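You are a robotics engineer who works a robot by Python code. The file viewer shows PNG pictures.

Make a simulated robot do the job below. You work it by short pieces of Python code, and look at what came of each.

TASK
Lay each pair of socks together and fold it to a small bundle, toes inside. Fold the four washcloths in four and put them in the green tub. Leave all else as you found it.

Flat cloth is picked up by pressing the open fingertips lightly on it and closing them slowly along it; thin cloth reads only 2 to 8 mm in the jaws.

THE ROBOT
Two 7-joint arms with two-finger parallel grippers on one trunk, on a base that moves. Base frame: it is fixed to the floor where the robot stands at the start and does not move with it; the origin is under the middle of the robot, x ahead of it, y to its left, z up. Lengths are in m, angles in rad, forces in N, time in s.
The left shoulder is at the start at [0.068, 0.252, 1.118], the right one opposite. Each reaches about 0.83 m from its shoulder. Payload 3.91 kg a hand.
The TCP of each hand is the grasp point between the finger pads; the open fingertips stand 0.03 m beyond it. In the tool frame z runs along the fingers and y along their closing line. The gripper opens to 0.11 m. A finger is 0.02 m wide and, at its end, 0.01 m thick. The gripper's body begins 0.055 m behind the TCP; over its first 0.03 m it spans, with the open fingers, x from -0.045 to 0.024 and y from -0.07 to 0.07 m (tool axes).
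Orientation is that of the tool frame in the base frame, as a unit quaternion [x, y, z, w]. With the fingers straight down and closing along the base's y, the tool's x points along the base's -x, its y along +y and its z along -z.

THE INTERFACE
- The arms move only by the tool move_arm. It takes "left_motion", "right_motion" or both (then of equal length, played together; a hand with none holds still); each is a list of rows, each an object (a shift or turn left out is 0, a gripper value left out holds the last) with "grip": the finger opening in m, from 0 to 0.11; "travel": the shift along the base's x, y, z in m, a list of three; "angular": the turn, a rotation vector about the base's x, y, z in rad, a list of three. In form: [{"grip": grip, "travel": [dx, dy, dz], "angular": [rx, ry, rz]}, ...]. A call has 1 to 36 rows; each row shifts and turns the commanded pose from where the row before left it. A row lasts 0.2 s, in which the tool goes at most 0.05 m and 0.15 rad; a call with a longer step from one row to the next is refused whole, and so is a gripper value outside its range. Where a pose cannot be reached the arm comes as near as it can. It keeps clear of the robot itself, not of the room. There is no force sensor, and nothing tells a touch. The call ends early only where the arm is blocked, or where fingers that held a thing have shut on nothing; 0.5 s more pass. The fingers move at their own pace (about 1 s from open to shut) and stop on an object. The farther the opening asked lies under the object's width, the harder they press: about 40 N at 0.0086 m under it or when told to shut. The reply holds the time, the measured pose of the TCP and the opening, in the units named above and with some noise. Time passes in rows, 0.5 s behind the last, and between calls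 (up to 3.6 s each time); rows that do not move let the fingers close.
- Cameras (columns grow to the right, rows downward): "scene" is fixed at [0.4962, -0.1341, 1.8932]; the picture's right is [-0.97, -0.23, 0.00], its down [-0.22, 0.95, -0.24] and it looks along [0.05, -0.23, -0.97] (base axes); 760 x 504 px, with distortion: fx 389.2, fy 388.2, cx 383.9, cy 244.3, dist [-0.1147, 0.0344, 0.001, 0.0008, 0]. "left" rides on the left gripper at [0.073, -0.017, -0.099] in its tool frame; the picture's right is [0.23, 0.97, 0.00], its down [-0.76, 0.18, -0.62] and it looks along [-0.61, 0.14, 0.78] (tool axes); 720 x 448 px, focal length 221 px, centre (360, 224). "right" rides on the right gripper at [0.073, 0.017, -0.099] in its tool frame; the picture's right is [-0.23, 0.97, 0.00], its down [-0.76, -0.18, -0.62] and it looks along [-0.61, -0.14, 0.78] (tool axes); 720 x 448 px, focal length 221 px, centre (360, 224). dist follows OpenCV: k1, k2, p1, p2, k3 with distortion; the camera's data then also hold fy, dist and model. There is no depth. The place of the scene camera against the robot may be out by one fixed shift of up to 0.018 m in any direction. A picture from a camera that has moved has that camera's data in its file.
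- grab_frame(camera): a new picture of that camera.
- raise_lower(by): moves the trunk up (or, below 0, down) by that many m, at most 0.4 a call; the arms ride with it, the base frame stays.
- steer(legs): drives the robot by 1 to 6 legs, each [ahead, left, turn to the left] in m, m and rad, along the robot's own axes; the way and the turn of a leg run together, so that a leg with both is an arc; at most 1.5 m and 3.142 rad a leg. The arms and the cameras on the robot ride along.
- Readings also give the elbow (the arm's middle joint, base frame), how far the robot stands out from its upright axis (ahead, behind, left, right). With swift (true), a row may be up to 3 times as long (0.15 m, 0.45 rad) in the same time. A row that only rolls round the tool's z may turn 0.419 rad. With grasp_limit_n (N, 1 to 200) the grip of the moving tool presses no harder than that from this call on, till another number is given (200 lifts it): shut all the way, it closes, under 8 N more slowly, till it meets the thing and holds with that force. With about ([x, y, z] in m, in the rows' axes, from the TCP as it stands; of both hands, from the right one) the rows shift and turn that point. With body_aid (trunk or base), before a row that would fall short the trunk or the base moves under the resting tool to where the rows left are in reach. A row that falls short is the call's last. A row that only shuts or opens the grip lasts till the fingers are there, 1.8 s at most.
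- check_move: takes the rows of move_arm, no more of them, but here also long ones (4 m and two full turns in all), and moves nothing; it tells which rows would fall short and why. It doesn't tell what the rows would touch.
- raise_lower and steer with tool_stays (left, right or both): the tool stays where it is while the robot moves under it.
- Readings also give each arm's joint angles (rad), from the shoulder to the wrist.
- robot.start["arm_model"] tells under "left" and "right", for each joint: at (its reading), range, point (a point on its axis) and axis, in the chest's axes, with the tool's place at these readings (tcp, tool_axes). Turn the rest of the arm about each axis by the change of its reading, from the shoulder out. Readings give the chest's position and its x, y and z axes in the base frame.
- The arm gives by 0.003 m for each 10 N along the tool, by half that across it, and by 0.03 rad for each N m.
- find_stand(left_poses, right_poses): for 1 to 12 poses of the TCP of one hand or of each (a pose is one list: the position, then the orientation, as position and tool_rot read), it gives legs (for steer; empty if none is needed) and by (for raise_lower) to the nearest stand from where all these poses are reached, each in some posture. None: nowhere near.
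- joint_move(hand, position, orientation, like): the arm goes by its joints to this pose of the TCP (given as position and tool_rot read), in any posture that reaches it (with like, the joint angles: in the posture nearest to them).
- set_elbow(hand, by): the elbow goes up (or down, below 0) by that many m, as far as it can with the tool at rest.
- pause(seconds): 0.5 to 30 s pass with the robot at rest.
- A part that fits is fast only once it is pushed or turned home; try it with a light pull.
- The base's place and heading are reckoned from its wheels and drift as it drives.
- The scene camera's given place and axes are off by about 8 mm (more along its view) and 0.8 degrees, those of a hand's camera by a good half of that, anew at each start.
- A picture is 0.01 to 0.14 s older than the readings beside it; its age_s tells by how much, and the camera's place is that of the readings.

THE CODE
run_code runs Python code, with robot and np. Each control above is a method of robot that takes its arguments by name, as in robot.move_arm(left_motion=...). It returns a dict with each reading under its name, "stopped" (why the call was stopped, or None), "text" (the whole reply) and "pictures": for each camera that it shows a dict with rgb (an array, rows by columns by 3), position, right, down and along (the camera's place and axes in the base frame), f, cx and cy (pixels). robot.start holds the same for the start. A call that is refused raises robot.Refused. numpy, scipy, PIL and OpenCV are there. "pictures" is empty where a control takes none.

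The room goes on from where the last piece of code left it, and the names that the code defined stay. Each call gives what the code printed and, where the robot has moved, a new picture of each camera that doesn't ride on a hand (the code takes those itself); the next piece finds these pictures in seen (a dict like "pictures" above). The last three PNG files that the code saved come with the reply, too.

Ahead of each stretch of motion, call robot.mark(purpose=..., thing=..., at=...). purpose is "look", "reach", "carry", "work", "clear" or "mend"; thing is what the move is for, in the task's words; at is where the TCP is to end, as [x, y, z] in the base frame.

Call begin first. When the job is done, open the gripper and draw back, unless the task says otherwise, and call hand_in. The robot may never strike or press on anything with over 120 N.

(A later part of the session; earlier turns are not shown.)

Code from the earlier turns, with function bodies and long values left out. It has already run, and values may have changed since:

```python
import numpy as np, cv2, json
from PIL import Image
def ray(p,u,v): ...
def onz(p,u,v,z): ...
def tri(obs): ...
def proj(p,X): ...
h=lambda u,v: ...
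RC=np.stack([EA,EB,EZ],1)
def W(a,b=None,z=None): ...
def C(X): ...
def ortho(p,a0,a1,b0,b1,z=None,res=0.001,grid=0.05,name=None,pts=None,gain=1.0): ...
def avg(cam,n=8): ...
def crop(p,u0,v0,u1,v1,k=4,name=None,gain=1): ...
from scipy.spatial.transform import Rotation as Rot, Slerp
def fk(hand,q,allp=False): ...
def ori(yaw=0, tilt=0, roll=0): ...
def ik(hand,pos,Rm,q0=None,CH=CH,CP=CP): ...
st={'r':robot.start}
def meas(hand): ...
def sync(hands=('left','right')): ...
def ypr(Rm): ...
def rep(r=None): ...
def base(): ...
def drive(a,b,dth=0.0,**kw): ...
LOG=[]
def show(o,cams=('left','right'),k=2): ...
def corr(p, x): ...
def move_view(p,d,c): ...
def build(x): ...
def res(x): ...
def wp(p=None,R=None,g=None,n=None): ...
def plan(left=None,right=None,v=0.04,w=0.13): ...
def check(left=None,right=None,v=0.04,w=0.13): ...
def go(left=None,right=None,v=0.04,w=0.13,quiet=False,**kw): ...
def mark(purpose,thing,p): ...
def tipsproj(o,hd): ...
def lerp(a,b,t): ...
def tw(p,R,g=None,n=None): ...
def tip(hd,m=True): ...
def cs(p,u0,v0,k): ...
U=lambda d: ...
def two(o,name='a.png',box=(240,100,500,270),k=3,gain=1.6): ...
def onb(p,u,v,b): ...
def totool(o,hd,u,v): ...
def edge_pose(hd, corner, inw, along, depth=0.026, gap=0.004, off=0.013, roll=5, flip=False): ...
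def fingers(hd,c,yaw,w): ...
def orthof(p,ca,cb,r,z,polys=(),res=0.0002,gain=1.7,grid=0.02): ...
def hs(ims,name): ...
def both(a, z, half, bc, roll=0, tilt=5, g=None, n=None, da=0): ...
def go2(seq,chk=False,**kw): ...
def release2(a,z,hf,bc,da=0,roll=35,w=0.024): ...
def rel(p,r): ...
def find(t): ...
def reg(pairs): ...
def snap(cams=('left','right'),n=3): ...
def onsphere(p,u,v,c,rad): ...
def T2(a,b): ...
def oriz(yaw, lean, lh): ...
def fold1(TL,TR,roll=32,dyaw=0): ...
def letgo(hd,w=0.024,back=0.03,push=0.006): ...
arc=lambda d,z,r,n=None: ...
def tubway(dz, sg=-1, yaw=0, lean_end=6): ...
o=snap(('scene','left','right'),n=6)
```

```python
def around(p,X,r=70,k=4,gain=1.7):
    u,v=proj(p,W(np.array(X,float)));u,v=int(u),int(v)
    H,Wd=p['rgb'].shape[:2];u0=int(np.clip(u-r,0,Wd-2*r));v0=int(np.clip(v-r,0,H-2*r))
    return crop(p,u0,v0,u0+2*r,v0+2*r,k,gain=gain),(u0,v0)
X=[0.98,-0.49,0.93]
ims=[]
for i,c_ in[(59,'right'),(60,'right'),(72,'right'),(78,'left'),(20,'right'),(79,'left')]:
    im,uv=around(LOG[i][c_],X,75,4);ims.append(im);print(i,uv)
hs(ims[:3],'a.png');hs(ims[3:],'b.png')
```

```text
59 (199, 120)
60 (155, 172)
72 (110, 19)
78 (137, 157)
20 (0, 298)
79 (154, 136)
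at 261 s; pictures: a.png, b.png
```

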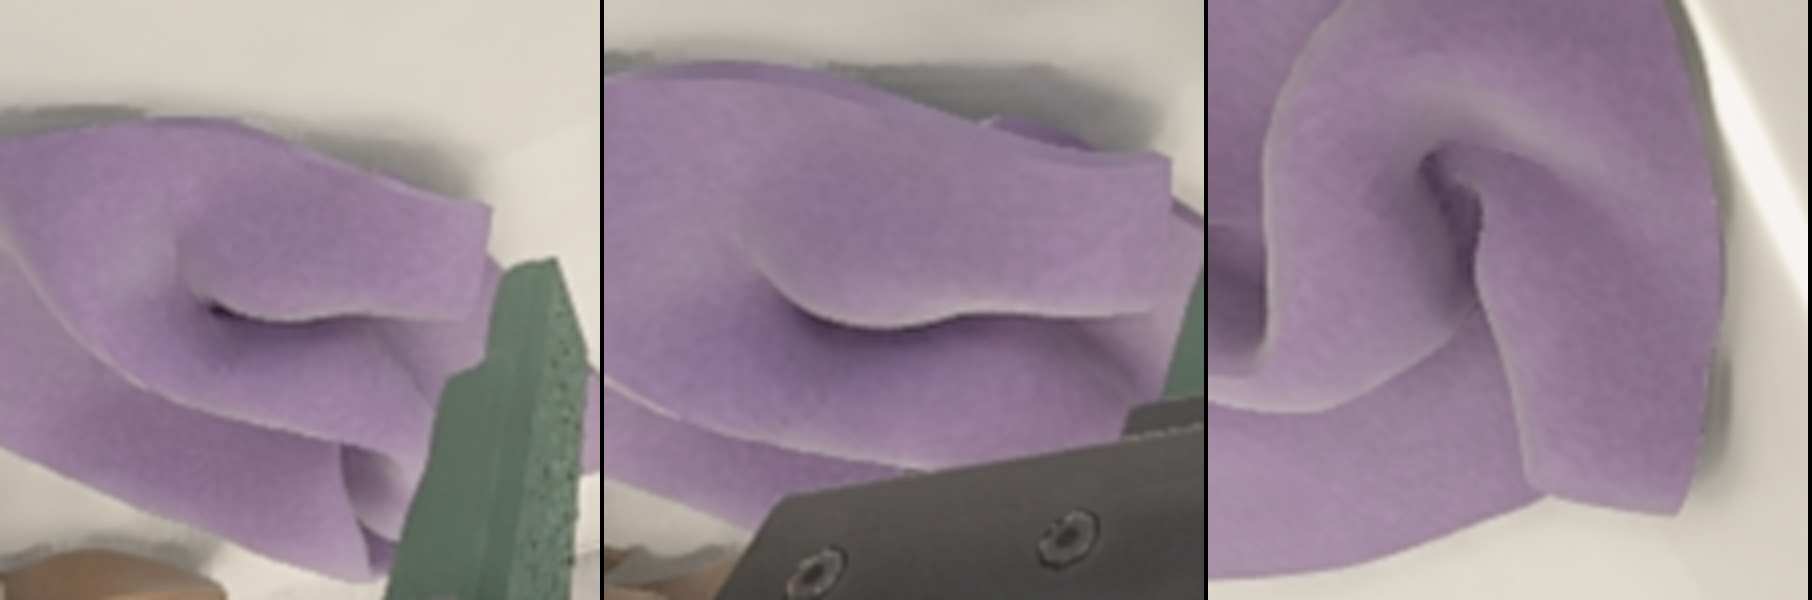

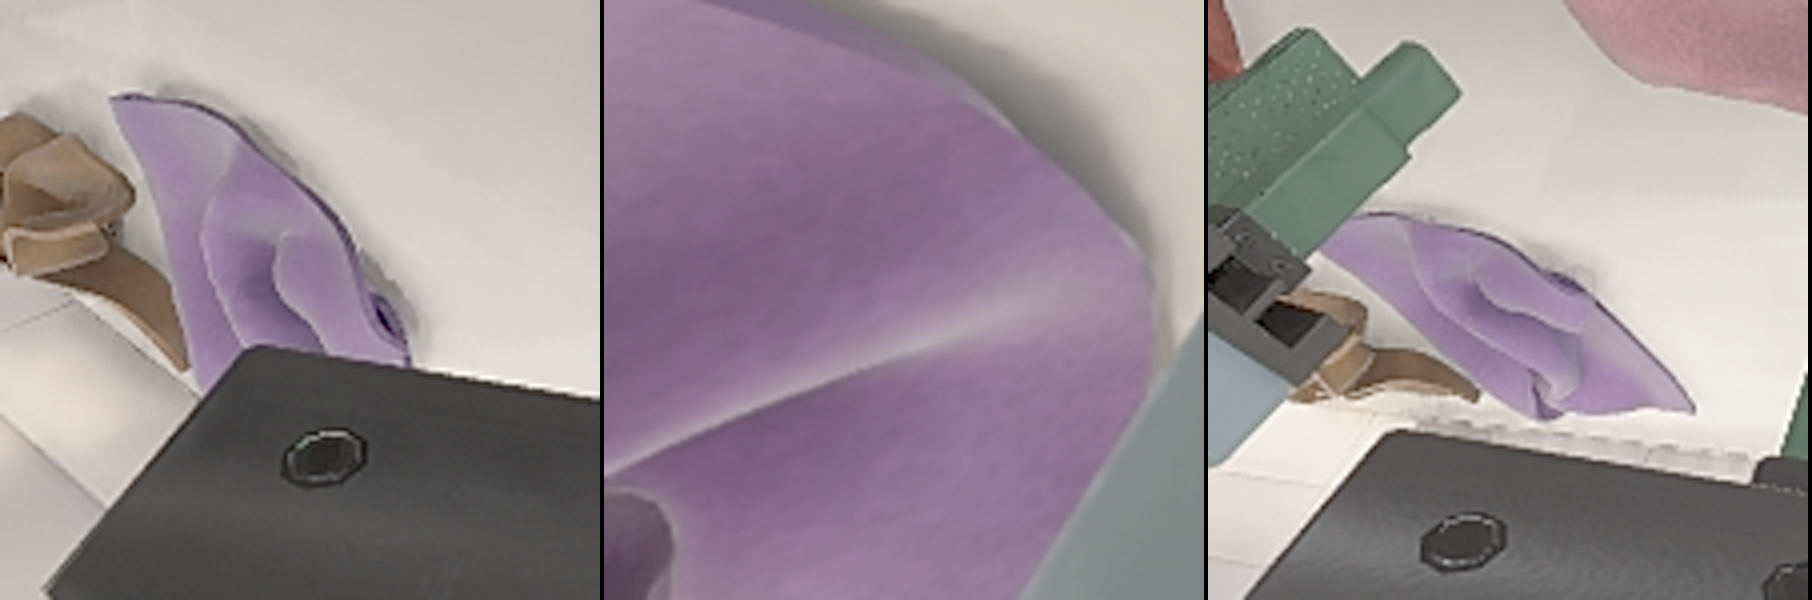

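```python
f59=cs(LOG[59]['right'],199,120,4);f60=cs(LOG[60]['right'],155,172,4);f72=cs(LOG[72]['right'],110,19,4);fs=cs(o['scene'],295,40,9);fr=cs(o['right'],450,200,7)
def T(*obs):
    X,e=tri(list(obs));return np.round(C(X),4),e
print('corner',T(f59(492,205),f60(566,157),f72(470,515)),T(f59(492,205),f72(470,515),fr(1735-964,207)),T(f59(492,205),f72(470,515),fs(422,602)))
print('apex',T(f59(468,317),f60(548,312),f72(335,490)),T(f59(468,317),f72(335,490),fs(400,507)))
print('ridge start',T(f59(212,295),f72(270,185)))
hs([ortho(LOG[72]['right'],0.90,1.06,-0.56,-0.40,z=0.94,res=0.0002,grid=0.02,gain=1.6),ortho(LOG[59]['right'],0.90,1.06,-0.56,-0.40,z=0.94,res=0.0002,grid=0.02,gain=1.6)],'a.png')
hs([ortho(LOG[72]['right'],0.90,1.06,-0.56,-0.40,z=0.925,res=0.0002,grid=0.02,gain=1.6),ortho(LOG[59]['right'],0.90,1.06,-0.56,-0.40,z=0.925,res=0.0002,grid=0.02,gain=1.6)],'b.png')
```

```text
corner (array([ 0.9809, -0.4361,  0.9207]), [0.0013, 0.0008, 0.0012]) (array([ 0.9827, -0.4372,  0.9201]), [0.0017, 0.0019, 0.0023]) (array([ 0.9796, -0.4365,  0.9229]), [0.0011, 0.001, 0.0003])
apex (array([ 1.0003, -0.454 ,  0.9344]), [0.0012, 0.0006, 0.0008]) (array([ 0.9998, -0.4544,  0.9357]), [0.0012, 0.0006, 0.0011])
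ridge start (array([ 0.9719, -0.5102,  0.9262]), [0.0008, 0.0008])
at 261 s; pictures: a.png, b.png
```

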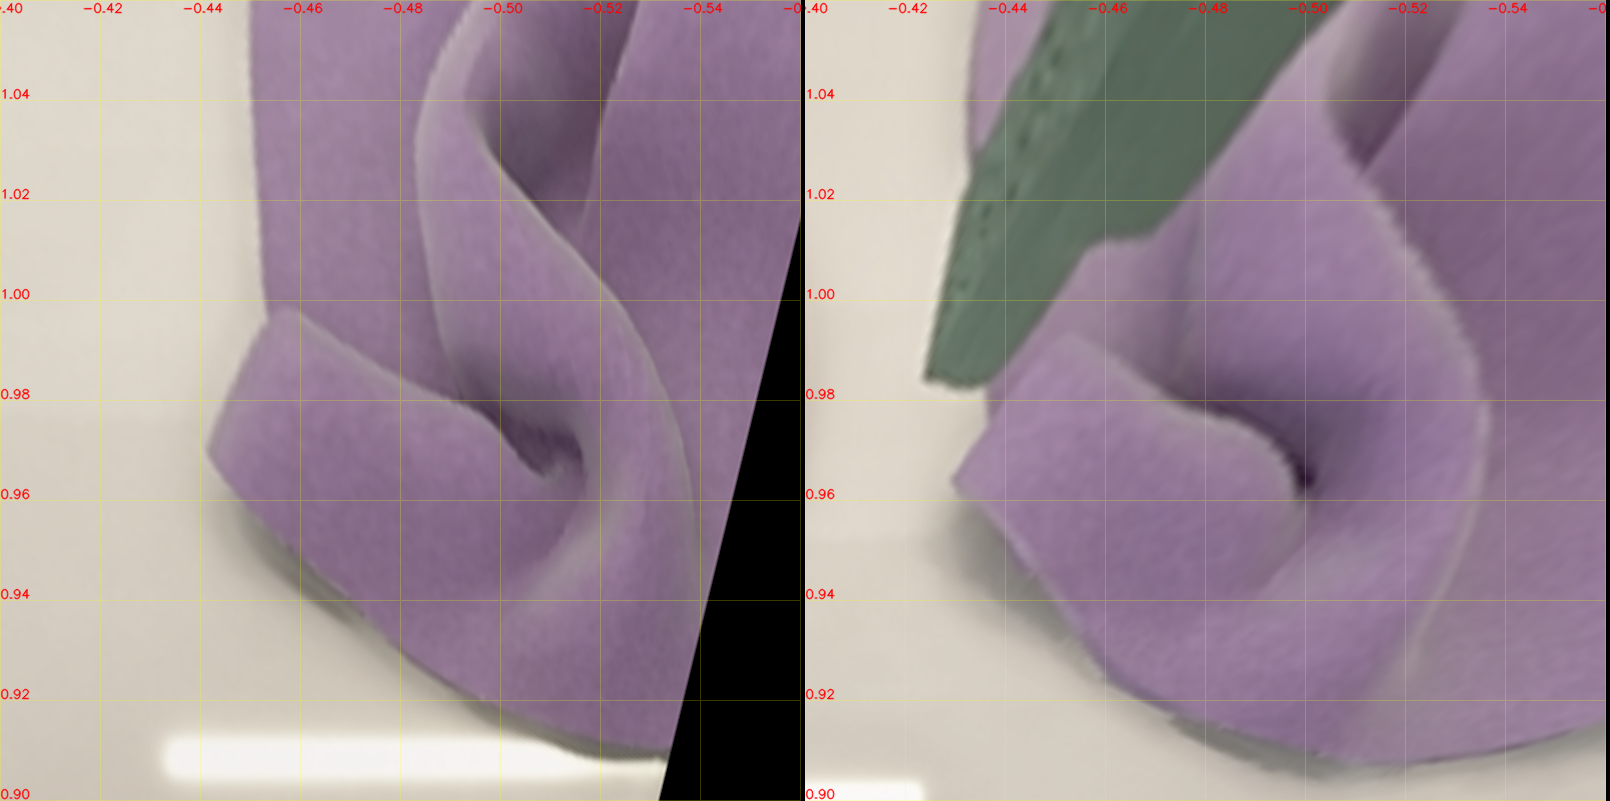

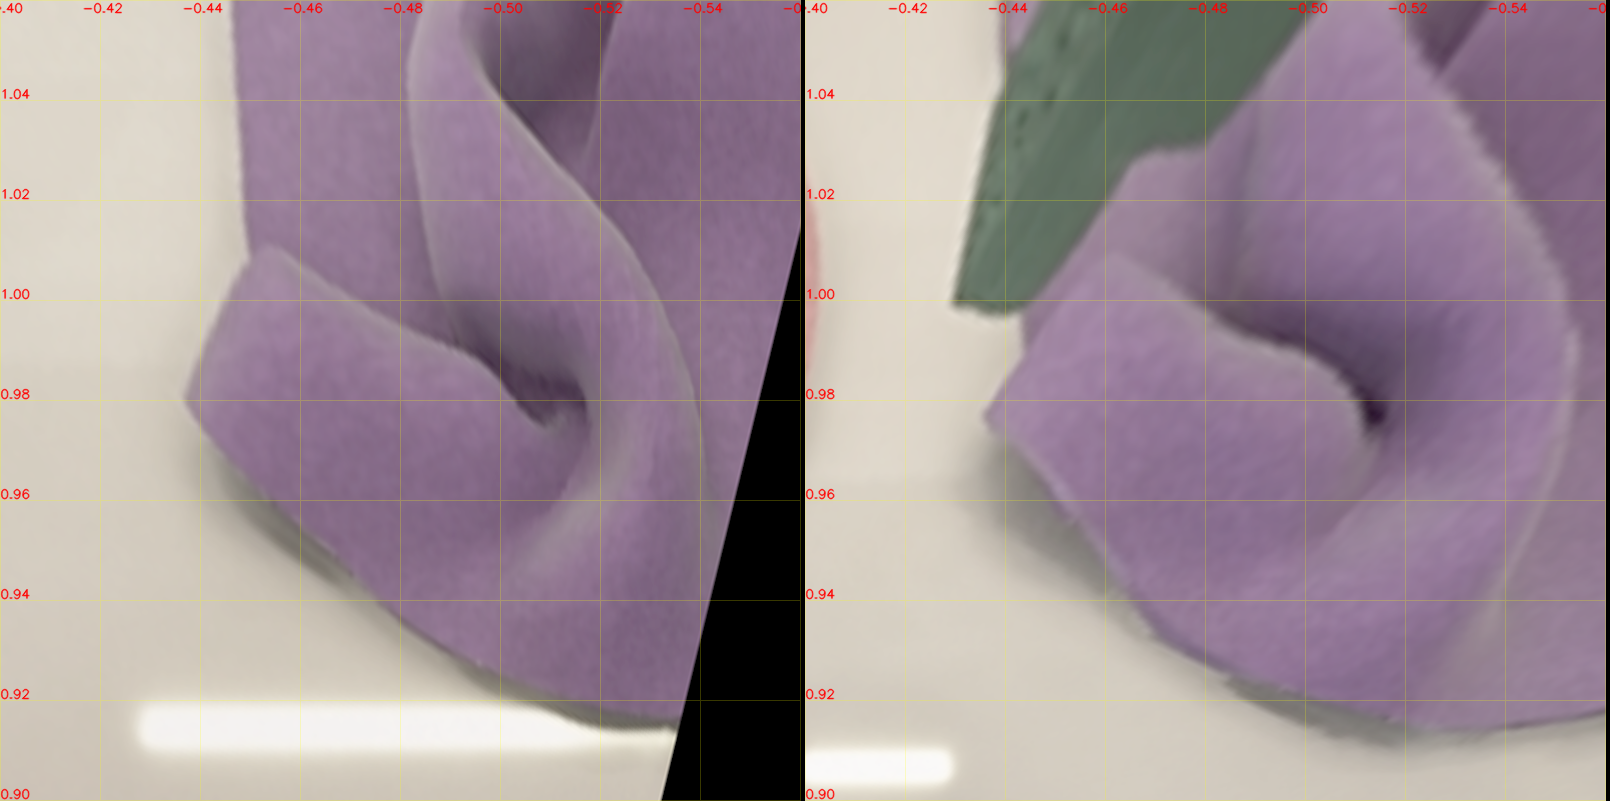

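```python
print(base(), st['r']['stands out'])
def pose7(t,Rm):
    p=np.array(t)-0.03*Rm[:,2];return [*W(p).tolist(),*Rot.from_matrix(RC@Rm).as_quat().tolist()]
for tl in(15,20,25,30,35):
    r=robot.find_stand(right_poses=[pose7([1.12,-0.463,0.917],ori(5,tl,-4))])
    print(tl,r['text'])
check(right=[tw([0.95,-0.5,1.02],ori(5,30,-4)),tw([1.12,-0.463,0.917],ori(5,30,-4))])
hs([ortho(LOG[72]['right'],1.04,1.18,-0.54,-0.40,z=0.916,res=0.0002,grid=0.02,gain=1.6),ortho(o['scene'],1.04,1.18,-0.54,-0.40,z=0.916,res=0.0002,grid=0.02,gain=1.6)],'a.png')
hs([ortho(o['scene'],0.96,1.2,-0.88,-0.58,z=0.925,res=0.0003,grid=0.02,gain=1.8)],'b.png')
```

```text
(array([ 0.2798, -0.3736]), np.float64(0.016028484414820576)) [0.48, 0.3, 0.62, 0.63]
15 legs: [[0.0, 0.0, 1.047]]
by: 0.0
20 legs: [[0.0, 0.0, 1.047]]
by: 0.0
25 legs: [[0.0, 0.0, 1.047]]
by: 0.0
30 legs: [[0.0, 0.0, 1.047]]
by: 0.0
35 legs: [[0.0, 0.0, 0.524]]
by: -0.1
15 rows: right hand would fall short: row 14, 15 (row 14: the arm is stretched; short by 0.009 m and 0.0 rad; no clear posture reaches the last pose from here; it does with the base 0.1 m ahead and 0.0 to the left; with body_aid the robot looks for a place from which the rows are in reach)
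at 261 s; pictures: scene, a.png, b.png
```

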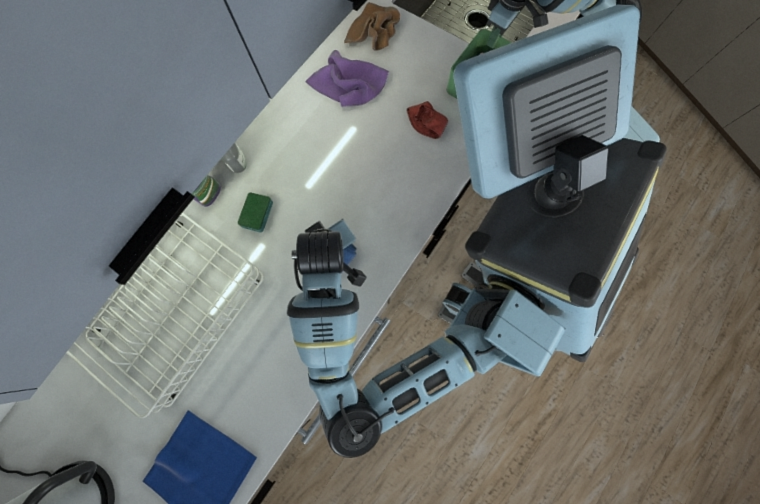

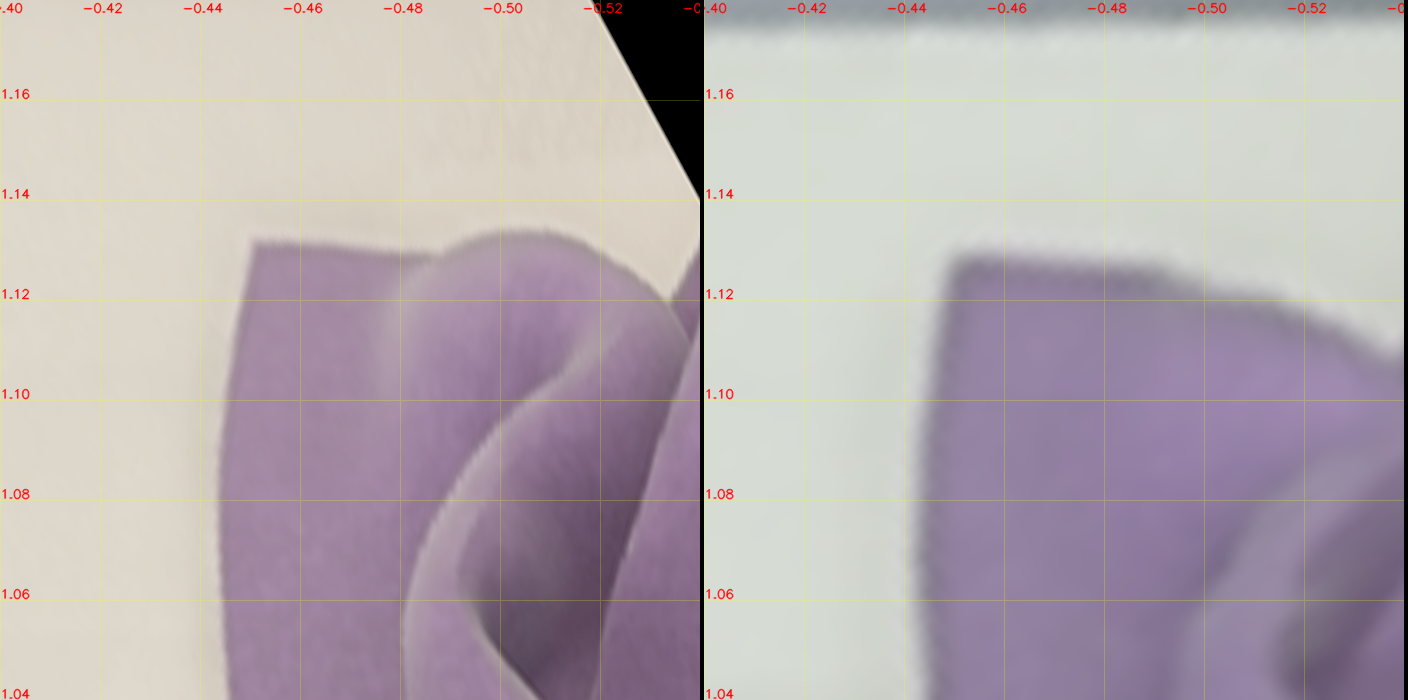

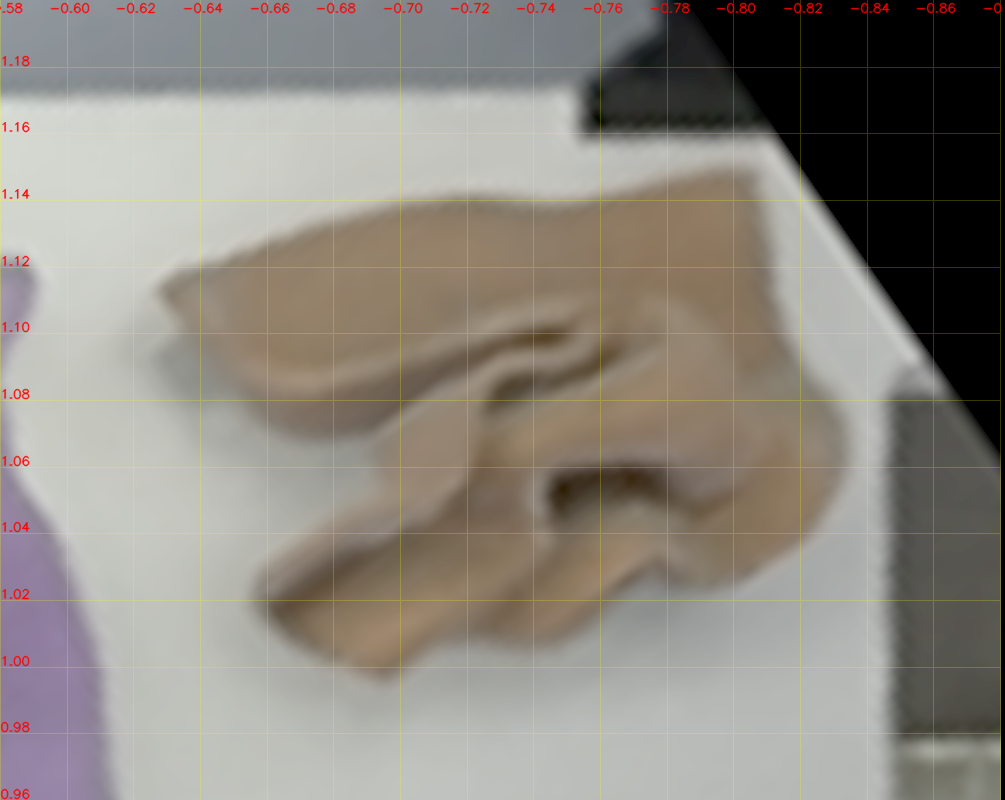

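```python
mark('reach','purple washcloth',[1.105,-0.46,0.945])
drive(0.348,-0.365)
seq=[tw([0.86,-0.62,1.085],ori(3,14,0),0.030),tw([1.02,-0.50,1.035],ori(5,23,-3)),tw([1.10,-0.458,0.975],ori(5,25,-4))]
check(right=seq+[tw([1.122,-0.46,0.917],ori(5,25,-4))])
```

```text
t 262.7 stopped None
  left [ 0.7973 -0.0707  1.1081] [-20.9  19.8  -7.9] w 0.0333 err [0. 0. 0.] q [ 2.32  1.2  -1.33  2.06  1.83 -1.58  0.53]
  right [ 0.7607 -0.7477  1.1198] [-0.9  3.9 -0.1] w 0.0321 err [0. 0. 0.] q [ 2.41  1.26 -1.37  1.97  1.85 -1.96  0.8 ]
base (array([ 0.3435, -0.3656]), np.float64(0.001028484414820563)) [0.48, 0.3, 0.62, 0.63]
15 rows: every row is in reach
at 263 s; pictures: scene
```

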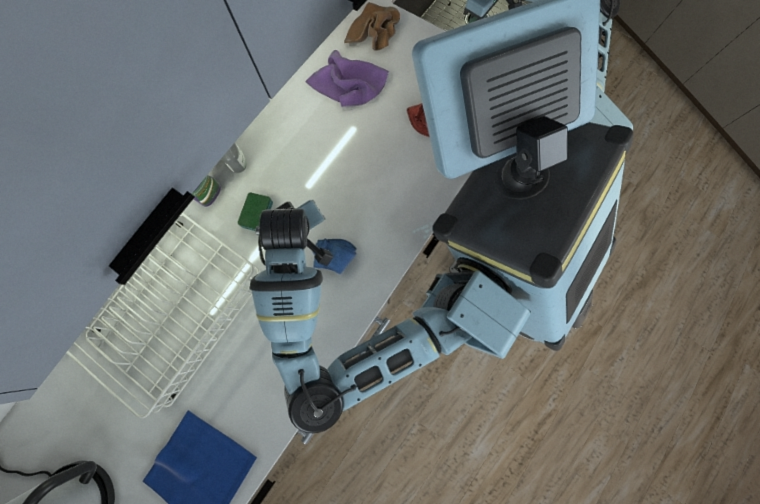

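```python
go(right=[tw([0.85,-0.68,1.06],ori(2,14,0),0.030),tw([0.97,-0.58,1.04],ori(4,24,-2))],quiet=True)
oA=snap(('right',))
go(right=[tw([1.06,-0.495,1.005],ori(5,25,-3),n=3),tw([1.105,-0.458,0.965],ori(5,25,-4),n=2)])
oB=snap(('right',));show(oA,('right',));Image.open('r.png').save('a.png');show(oB,('right',))
c,yaw,roll,w=edge_pose('right',(1.13,-0.451),-97,173,depth=0.024,gap=0.004,off=0.008,roll=4);print(c,yaw,roll,w)
Image.fromarray(orthof(oB['right'],1.11,-0.46,0.08,0.916,fingers('right',c,yaw,w))).save('b.png')
```

```text
t 266.4 stopped None
  left [ 0.7966 -0.0708  1.1088] [-20.9  19.8  -8. ] w 0.0333 err [-0.0007 -0.0002  0.0007] q [ 2.32  1.2  -1.33  2.06  1.83 -1.58  0.53]
  right [ 1.0912 -0.4561  0.993 ] [ 5.1 25.  -4.2] w 0.0291 err [-0.001   0.0009  0.0009] q [ 2.12  0.07 -1.52  0.72  1.26 -1.32  0.6 ]
[ 1.1208 -0.46  ] -7 -4 0.028
at 266 s; pictures: scene, a.png, r.png, b.png
```

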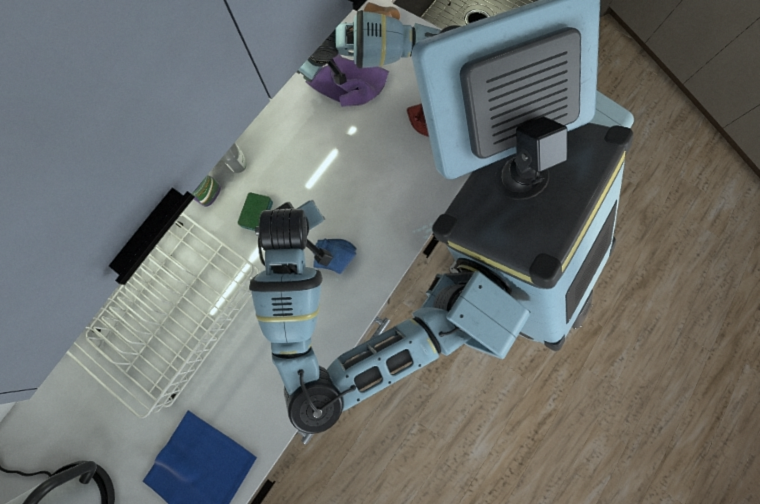

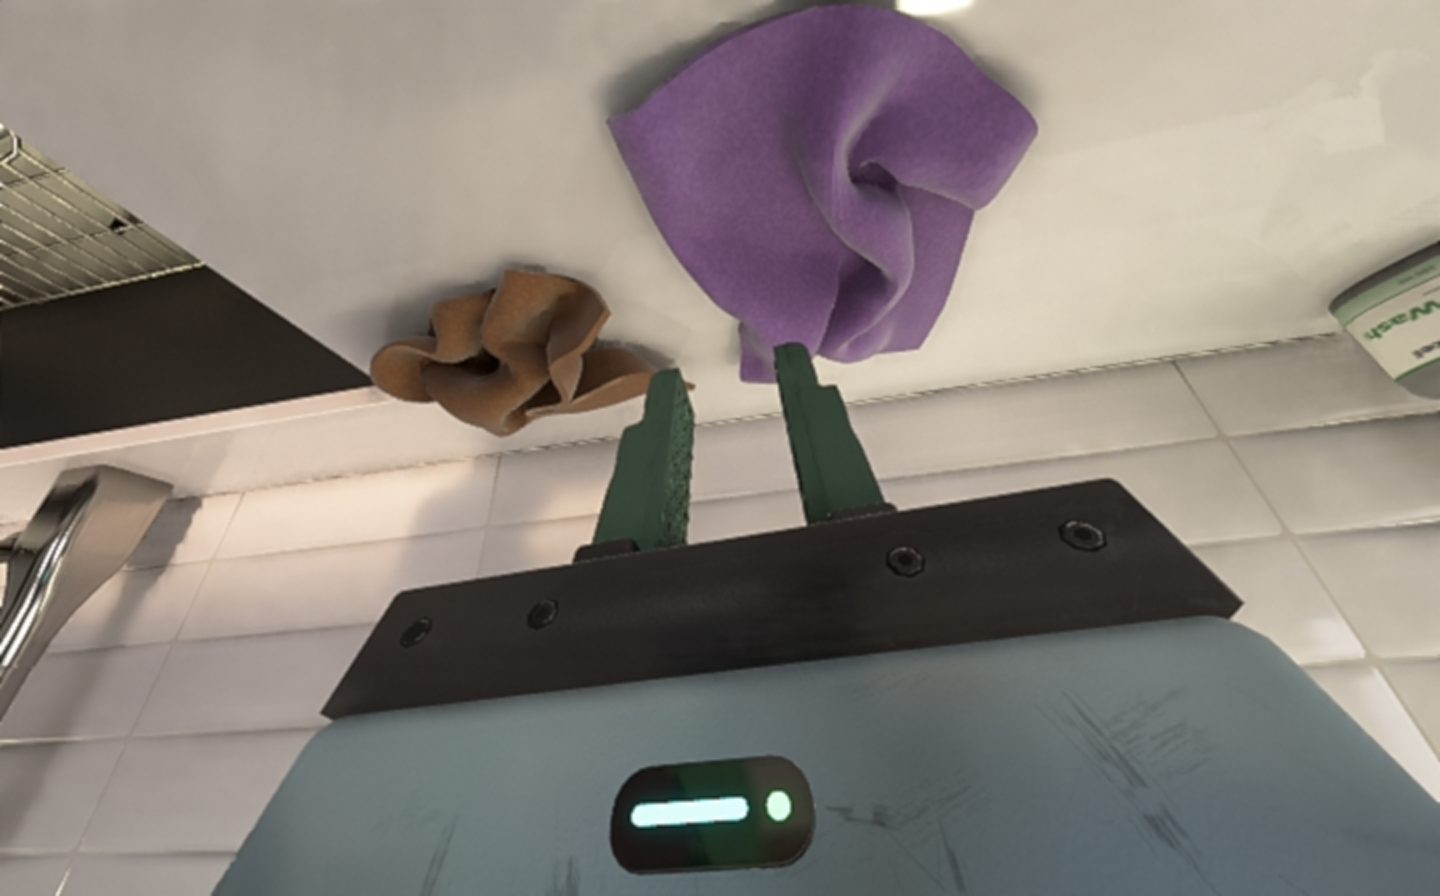

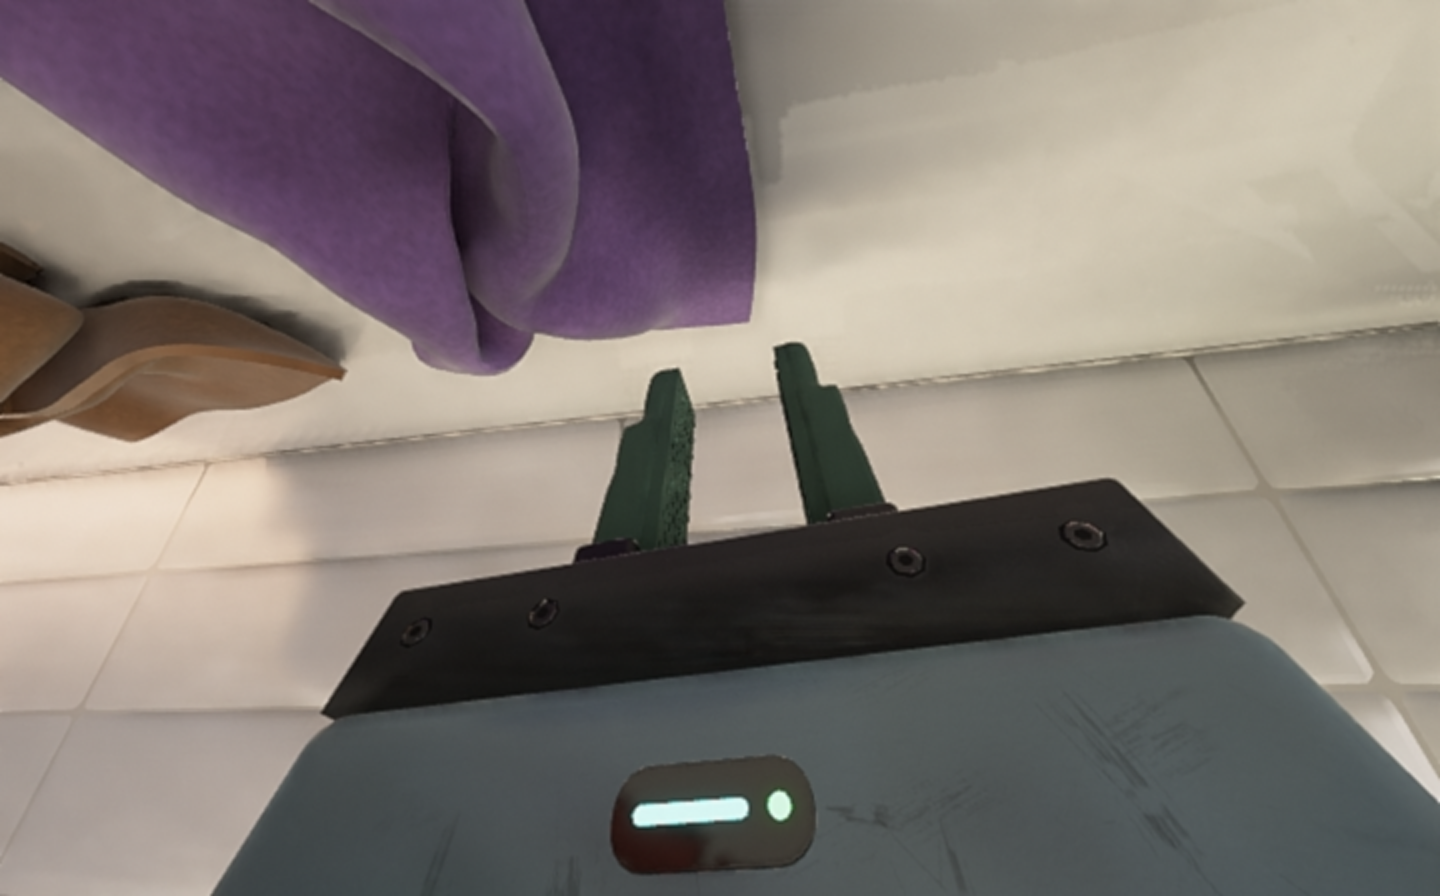

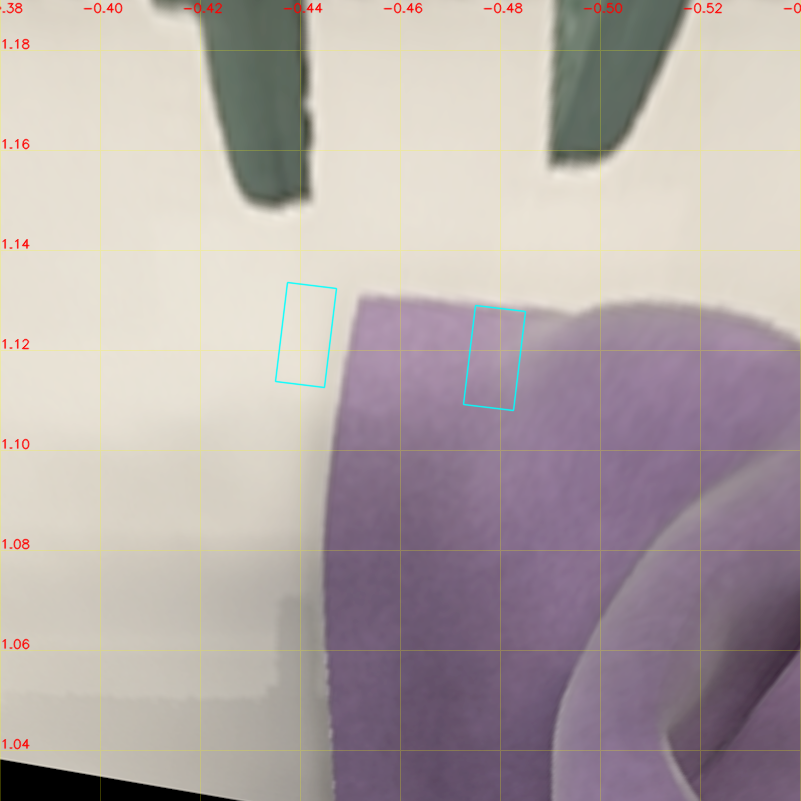

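```python
c=np.array([1.122,-0.4605]);R0=ori(-4,25,-4)
seq=[tw([1.118,-0.46,0.94],R0,0.028,n=2),tw([*c,0.916],R0,n=2)]
check(right=seq)
go(right=seq);print(tip('right'))
o=snap(('right',));crop(o['right'],290,110,450,260,6,'a.png',gain=1.7);None
```

```text
4 rows: every row is in reach
t 268.1 stopped None
  left [ 0.7961 -0.071   1.1089] [-20.9  19.8  -8. ] w 0.0333 err [-0.0012 -0.0003  0.0008] q [ 2.32  1.2  -1.33  2.06  1.83 -1.58  0.53]
  right [ 1.1089 -0.4573  0.946 ] [-4.1 25.3 -3.7] w 0.0279 err [-0.0007  0.0002  0.0029] q [ 2.05 -0.1  -1.52  0.38  1.22 -1.24  0.61]
[ 1.1215 -0.4602  0.9189]
at 268 s; pictures: scene, a.png
```

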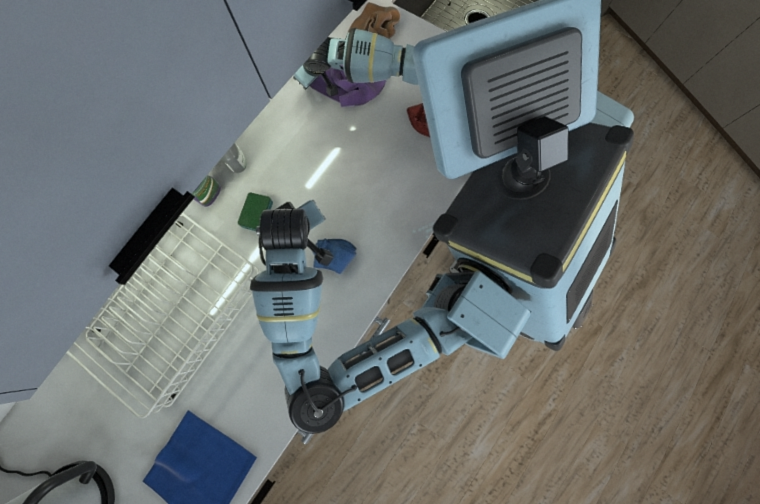

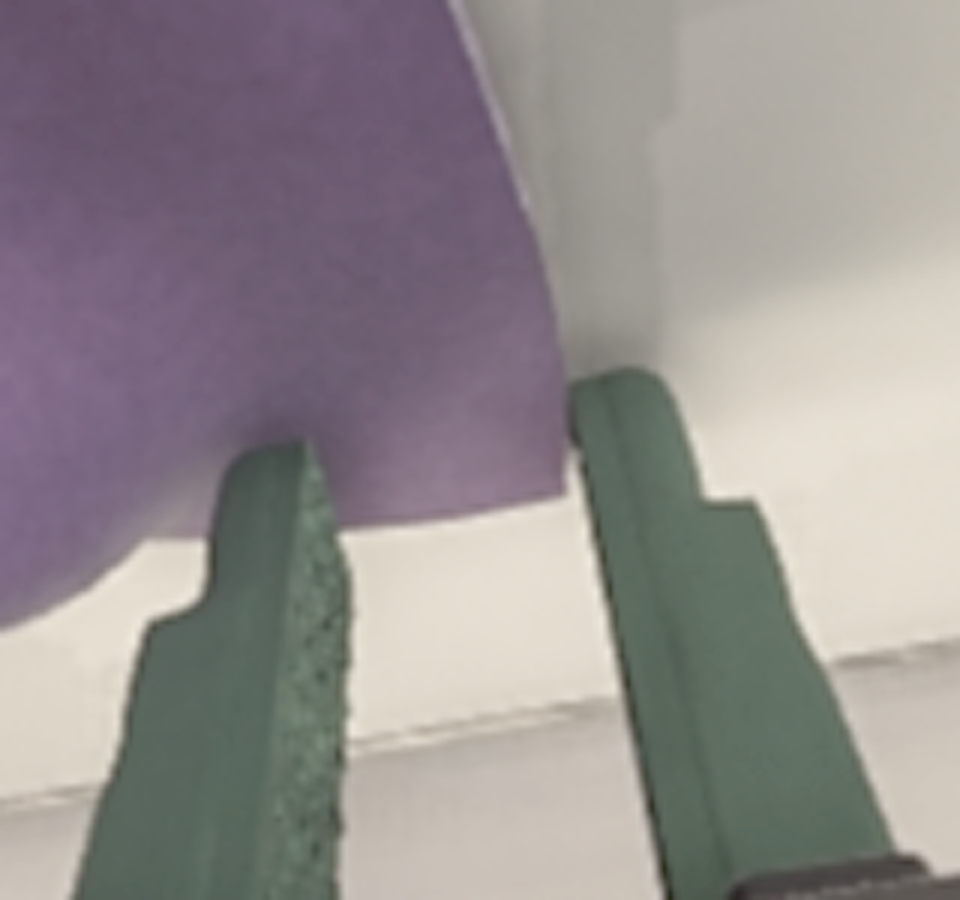

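```python
go(right=[tw([c[0],c[1]-0.004,0.9155],R0,0.0,n=7),wp(n=2)]);print(tip('right'))
o=snap(('right',));crop(o['right'],290,110,450,260,6,'a.png',gain=1.7);None
```

```text
t 276.5 stopped None
  left [ 0.7962 -0.0709  1.1089] [-20.9  19.8  -8. ] w 0.0333 err [-0.0011 -0.0002  0.0008] q [ 2.32  1.2  -1.33  2.06  1.83 -1.58  0.53]
  right [ 1.1087 -0.4603  0.9457] [-3.8 25.6 -3.7] w 0.0061 err [-0.0008  0.0012  0.0031] q [ 2.05 -0.07 -1.52  0.43  1.21 -1.24  0.63]
[ 1.1215 -0.4631  0.9187]
at 277 s; pictures: scene, a.png
```

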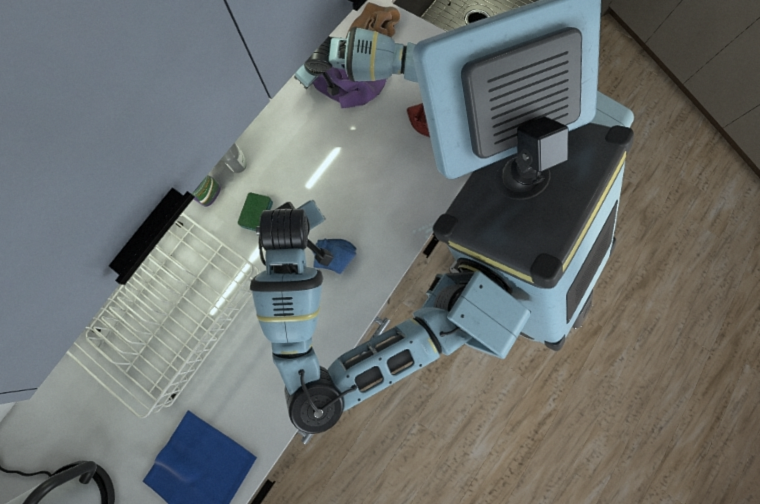

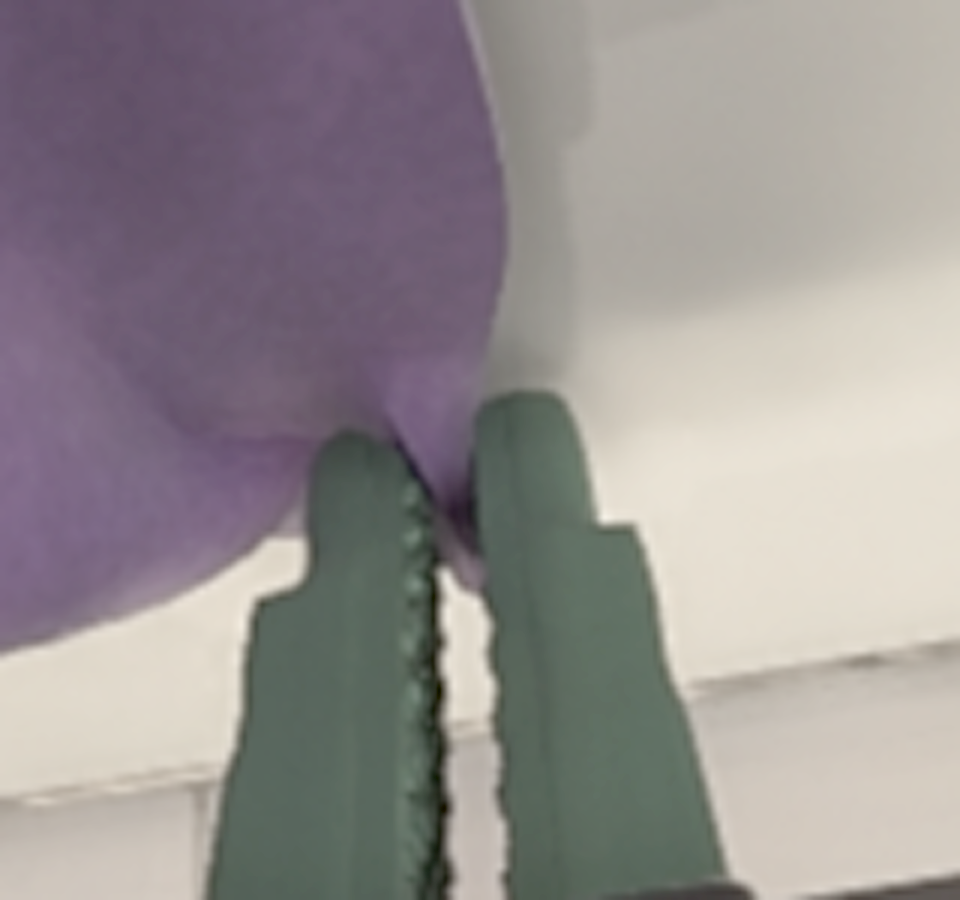

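```python
mark('carry','purple washcloth',[0.80,-0.397,1.292])
go(right=[tw([1.11,-0.458,0.96],ori(-4,25,-3),n=2),tw([1.05,-0.44,1.04],ori(-10,28,2)),tw([0.98,-0.42,1.10],oriz(-22,30,8)),tw([0.925,-0.40,1.14],oriz(-36,32,20))])
drive(0.277,-0.373)
seq=[tw([0.835,-0.395,1.20],oriz(-52,28,32),n=3),tw([0.81,-0.39,1.265],oriz(-68,24,40),n=3)]
check(right=seq)
```

```text
t 279.2 stopped None
  left [ 0.7966 -0.0711  1.1089] [-20.9  19.8  -8. ] w 0.0333 err [-0.0007 -0.0004  0.0008] q [ 2.32  1.2  -1.33  2.06  1.83 -1.58  0.53]
  right [ 0.9085 -0.4056  1.1663] [-40.4  17.3  27.4] w 0.0034 err [-0.0015 -0.0002  0.0009] q [ 2.33  0.37 -1.29  1.63  1.4  -1.59  1.88]
t 280.8 stopped None
  left [ 0.7276 -0.0794  1.1092] [-21.   19.9  -7.9] w 0.0333 err [0. 0. 0.] q [ 2.32  1.2  -1.33  2.06  1.83 -1.58  0.53]
  right [ 0.8396 -0.4139  1.1666] [-40.3  17.4  27.3] w 0.0034 err [0. 0. 0.] q [ 2.33  0.37 -1.29  1.62  1.4  -1.59  1.88]
base (array([ 0.2807, -0.3728]), np.float64(-0.0039715155851794415)) [0.59, 0.3, 0.62, 0.42]
6 rows: every row is in reach
at 281 s; pictures: scene
```

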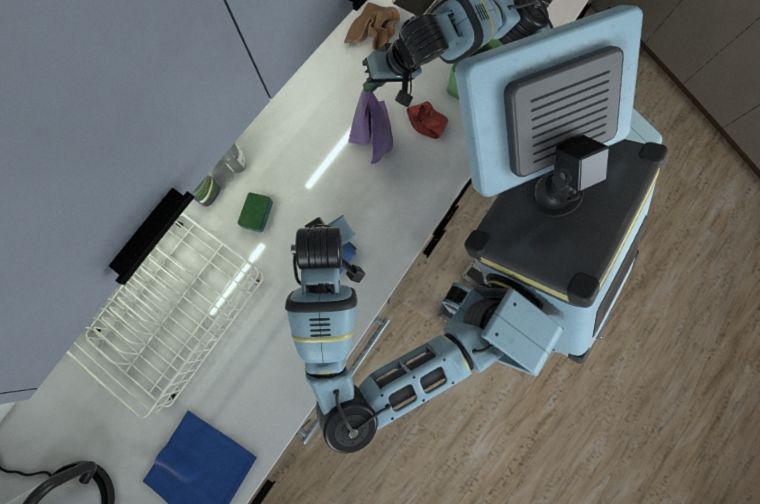

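```python
Lw=[tw([0.738,-0.125,1.07],ori(-35,36,-4)),tw([0.74,-0.19,1.055],ori(-48,52,0))]
check(Lw,seq)
go(Lw,seq);robot.pause(seconds=1.0)
o=snap(('scene','left','right'),n=4);show(o,('left','right'));crop(o['scene'],320,50,460,190,7,'a.png',gain=1.8);None
```

```text
6 rows: every row is in reach
t 283.9 stopped None
  left [ 0.7245 -0.1725  1.0727] [-47.7  51.8  -0.2] w 0.0333 err [ 0.0003 -0.     -0.0008] q [ 2.06  1.31 -1.3   2.38  1.51 -0.88  0.33]
  right [ 0.8012 -0.3979  1.2915] [-66.7  -7.2  22.8] w 0.0034 err [ 0.0006 -0.0001 -0.0009] q [ 2.52  0.22 -1.14  1.25  1.68 -1.82  2.34]
at 291 s; pictures: scene, l.png, r.png, a.png
```

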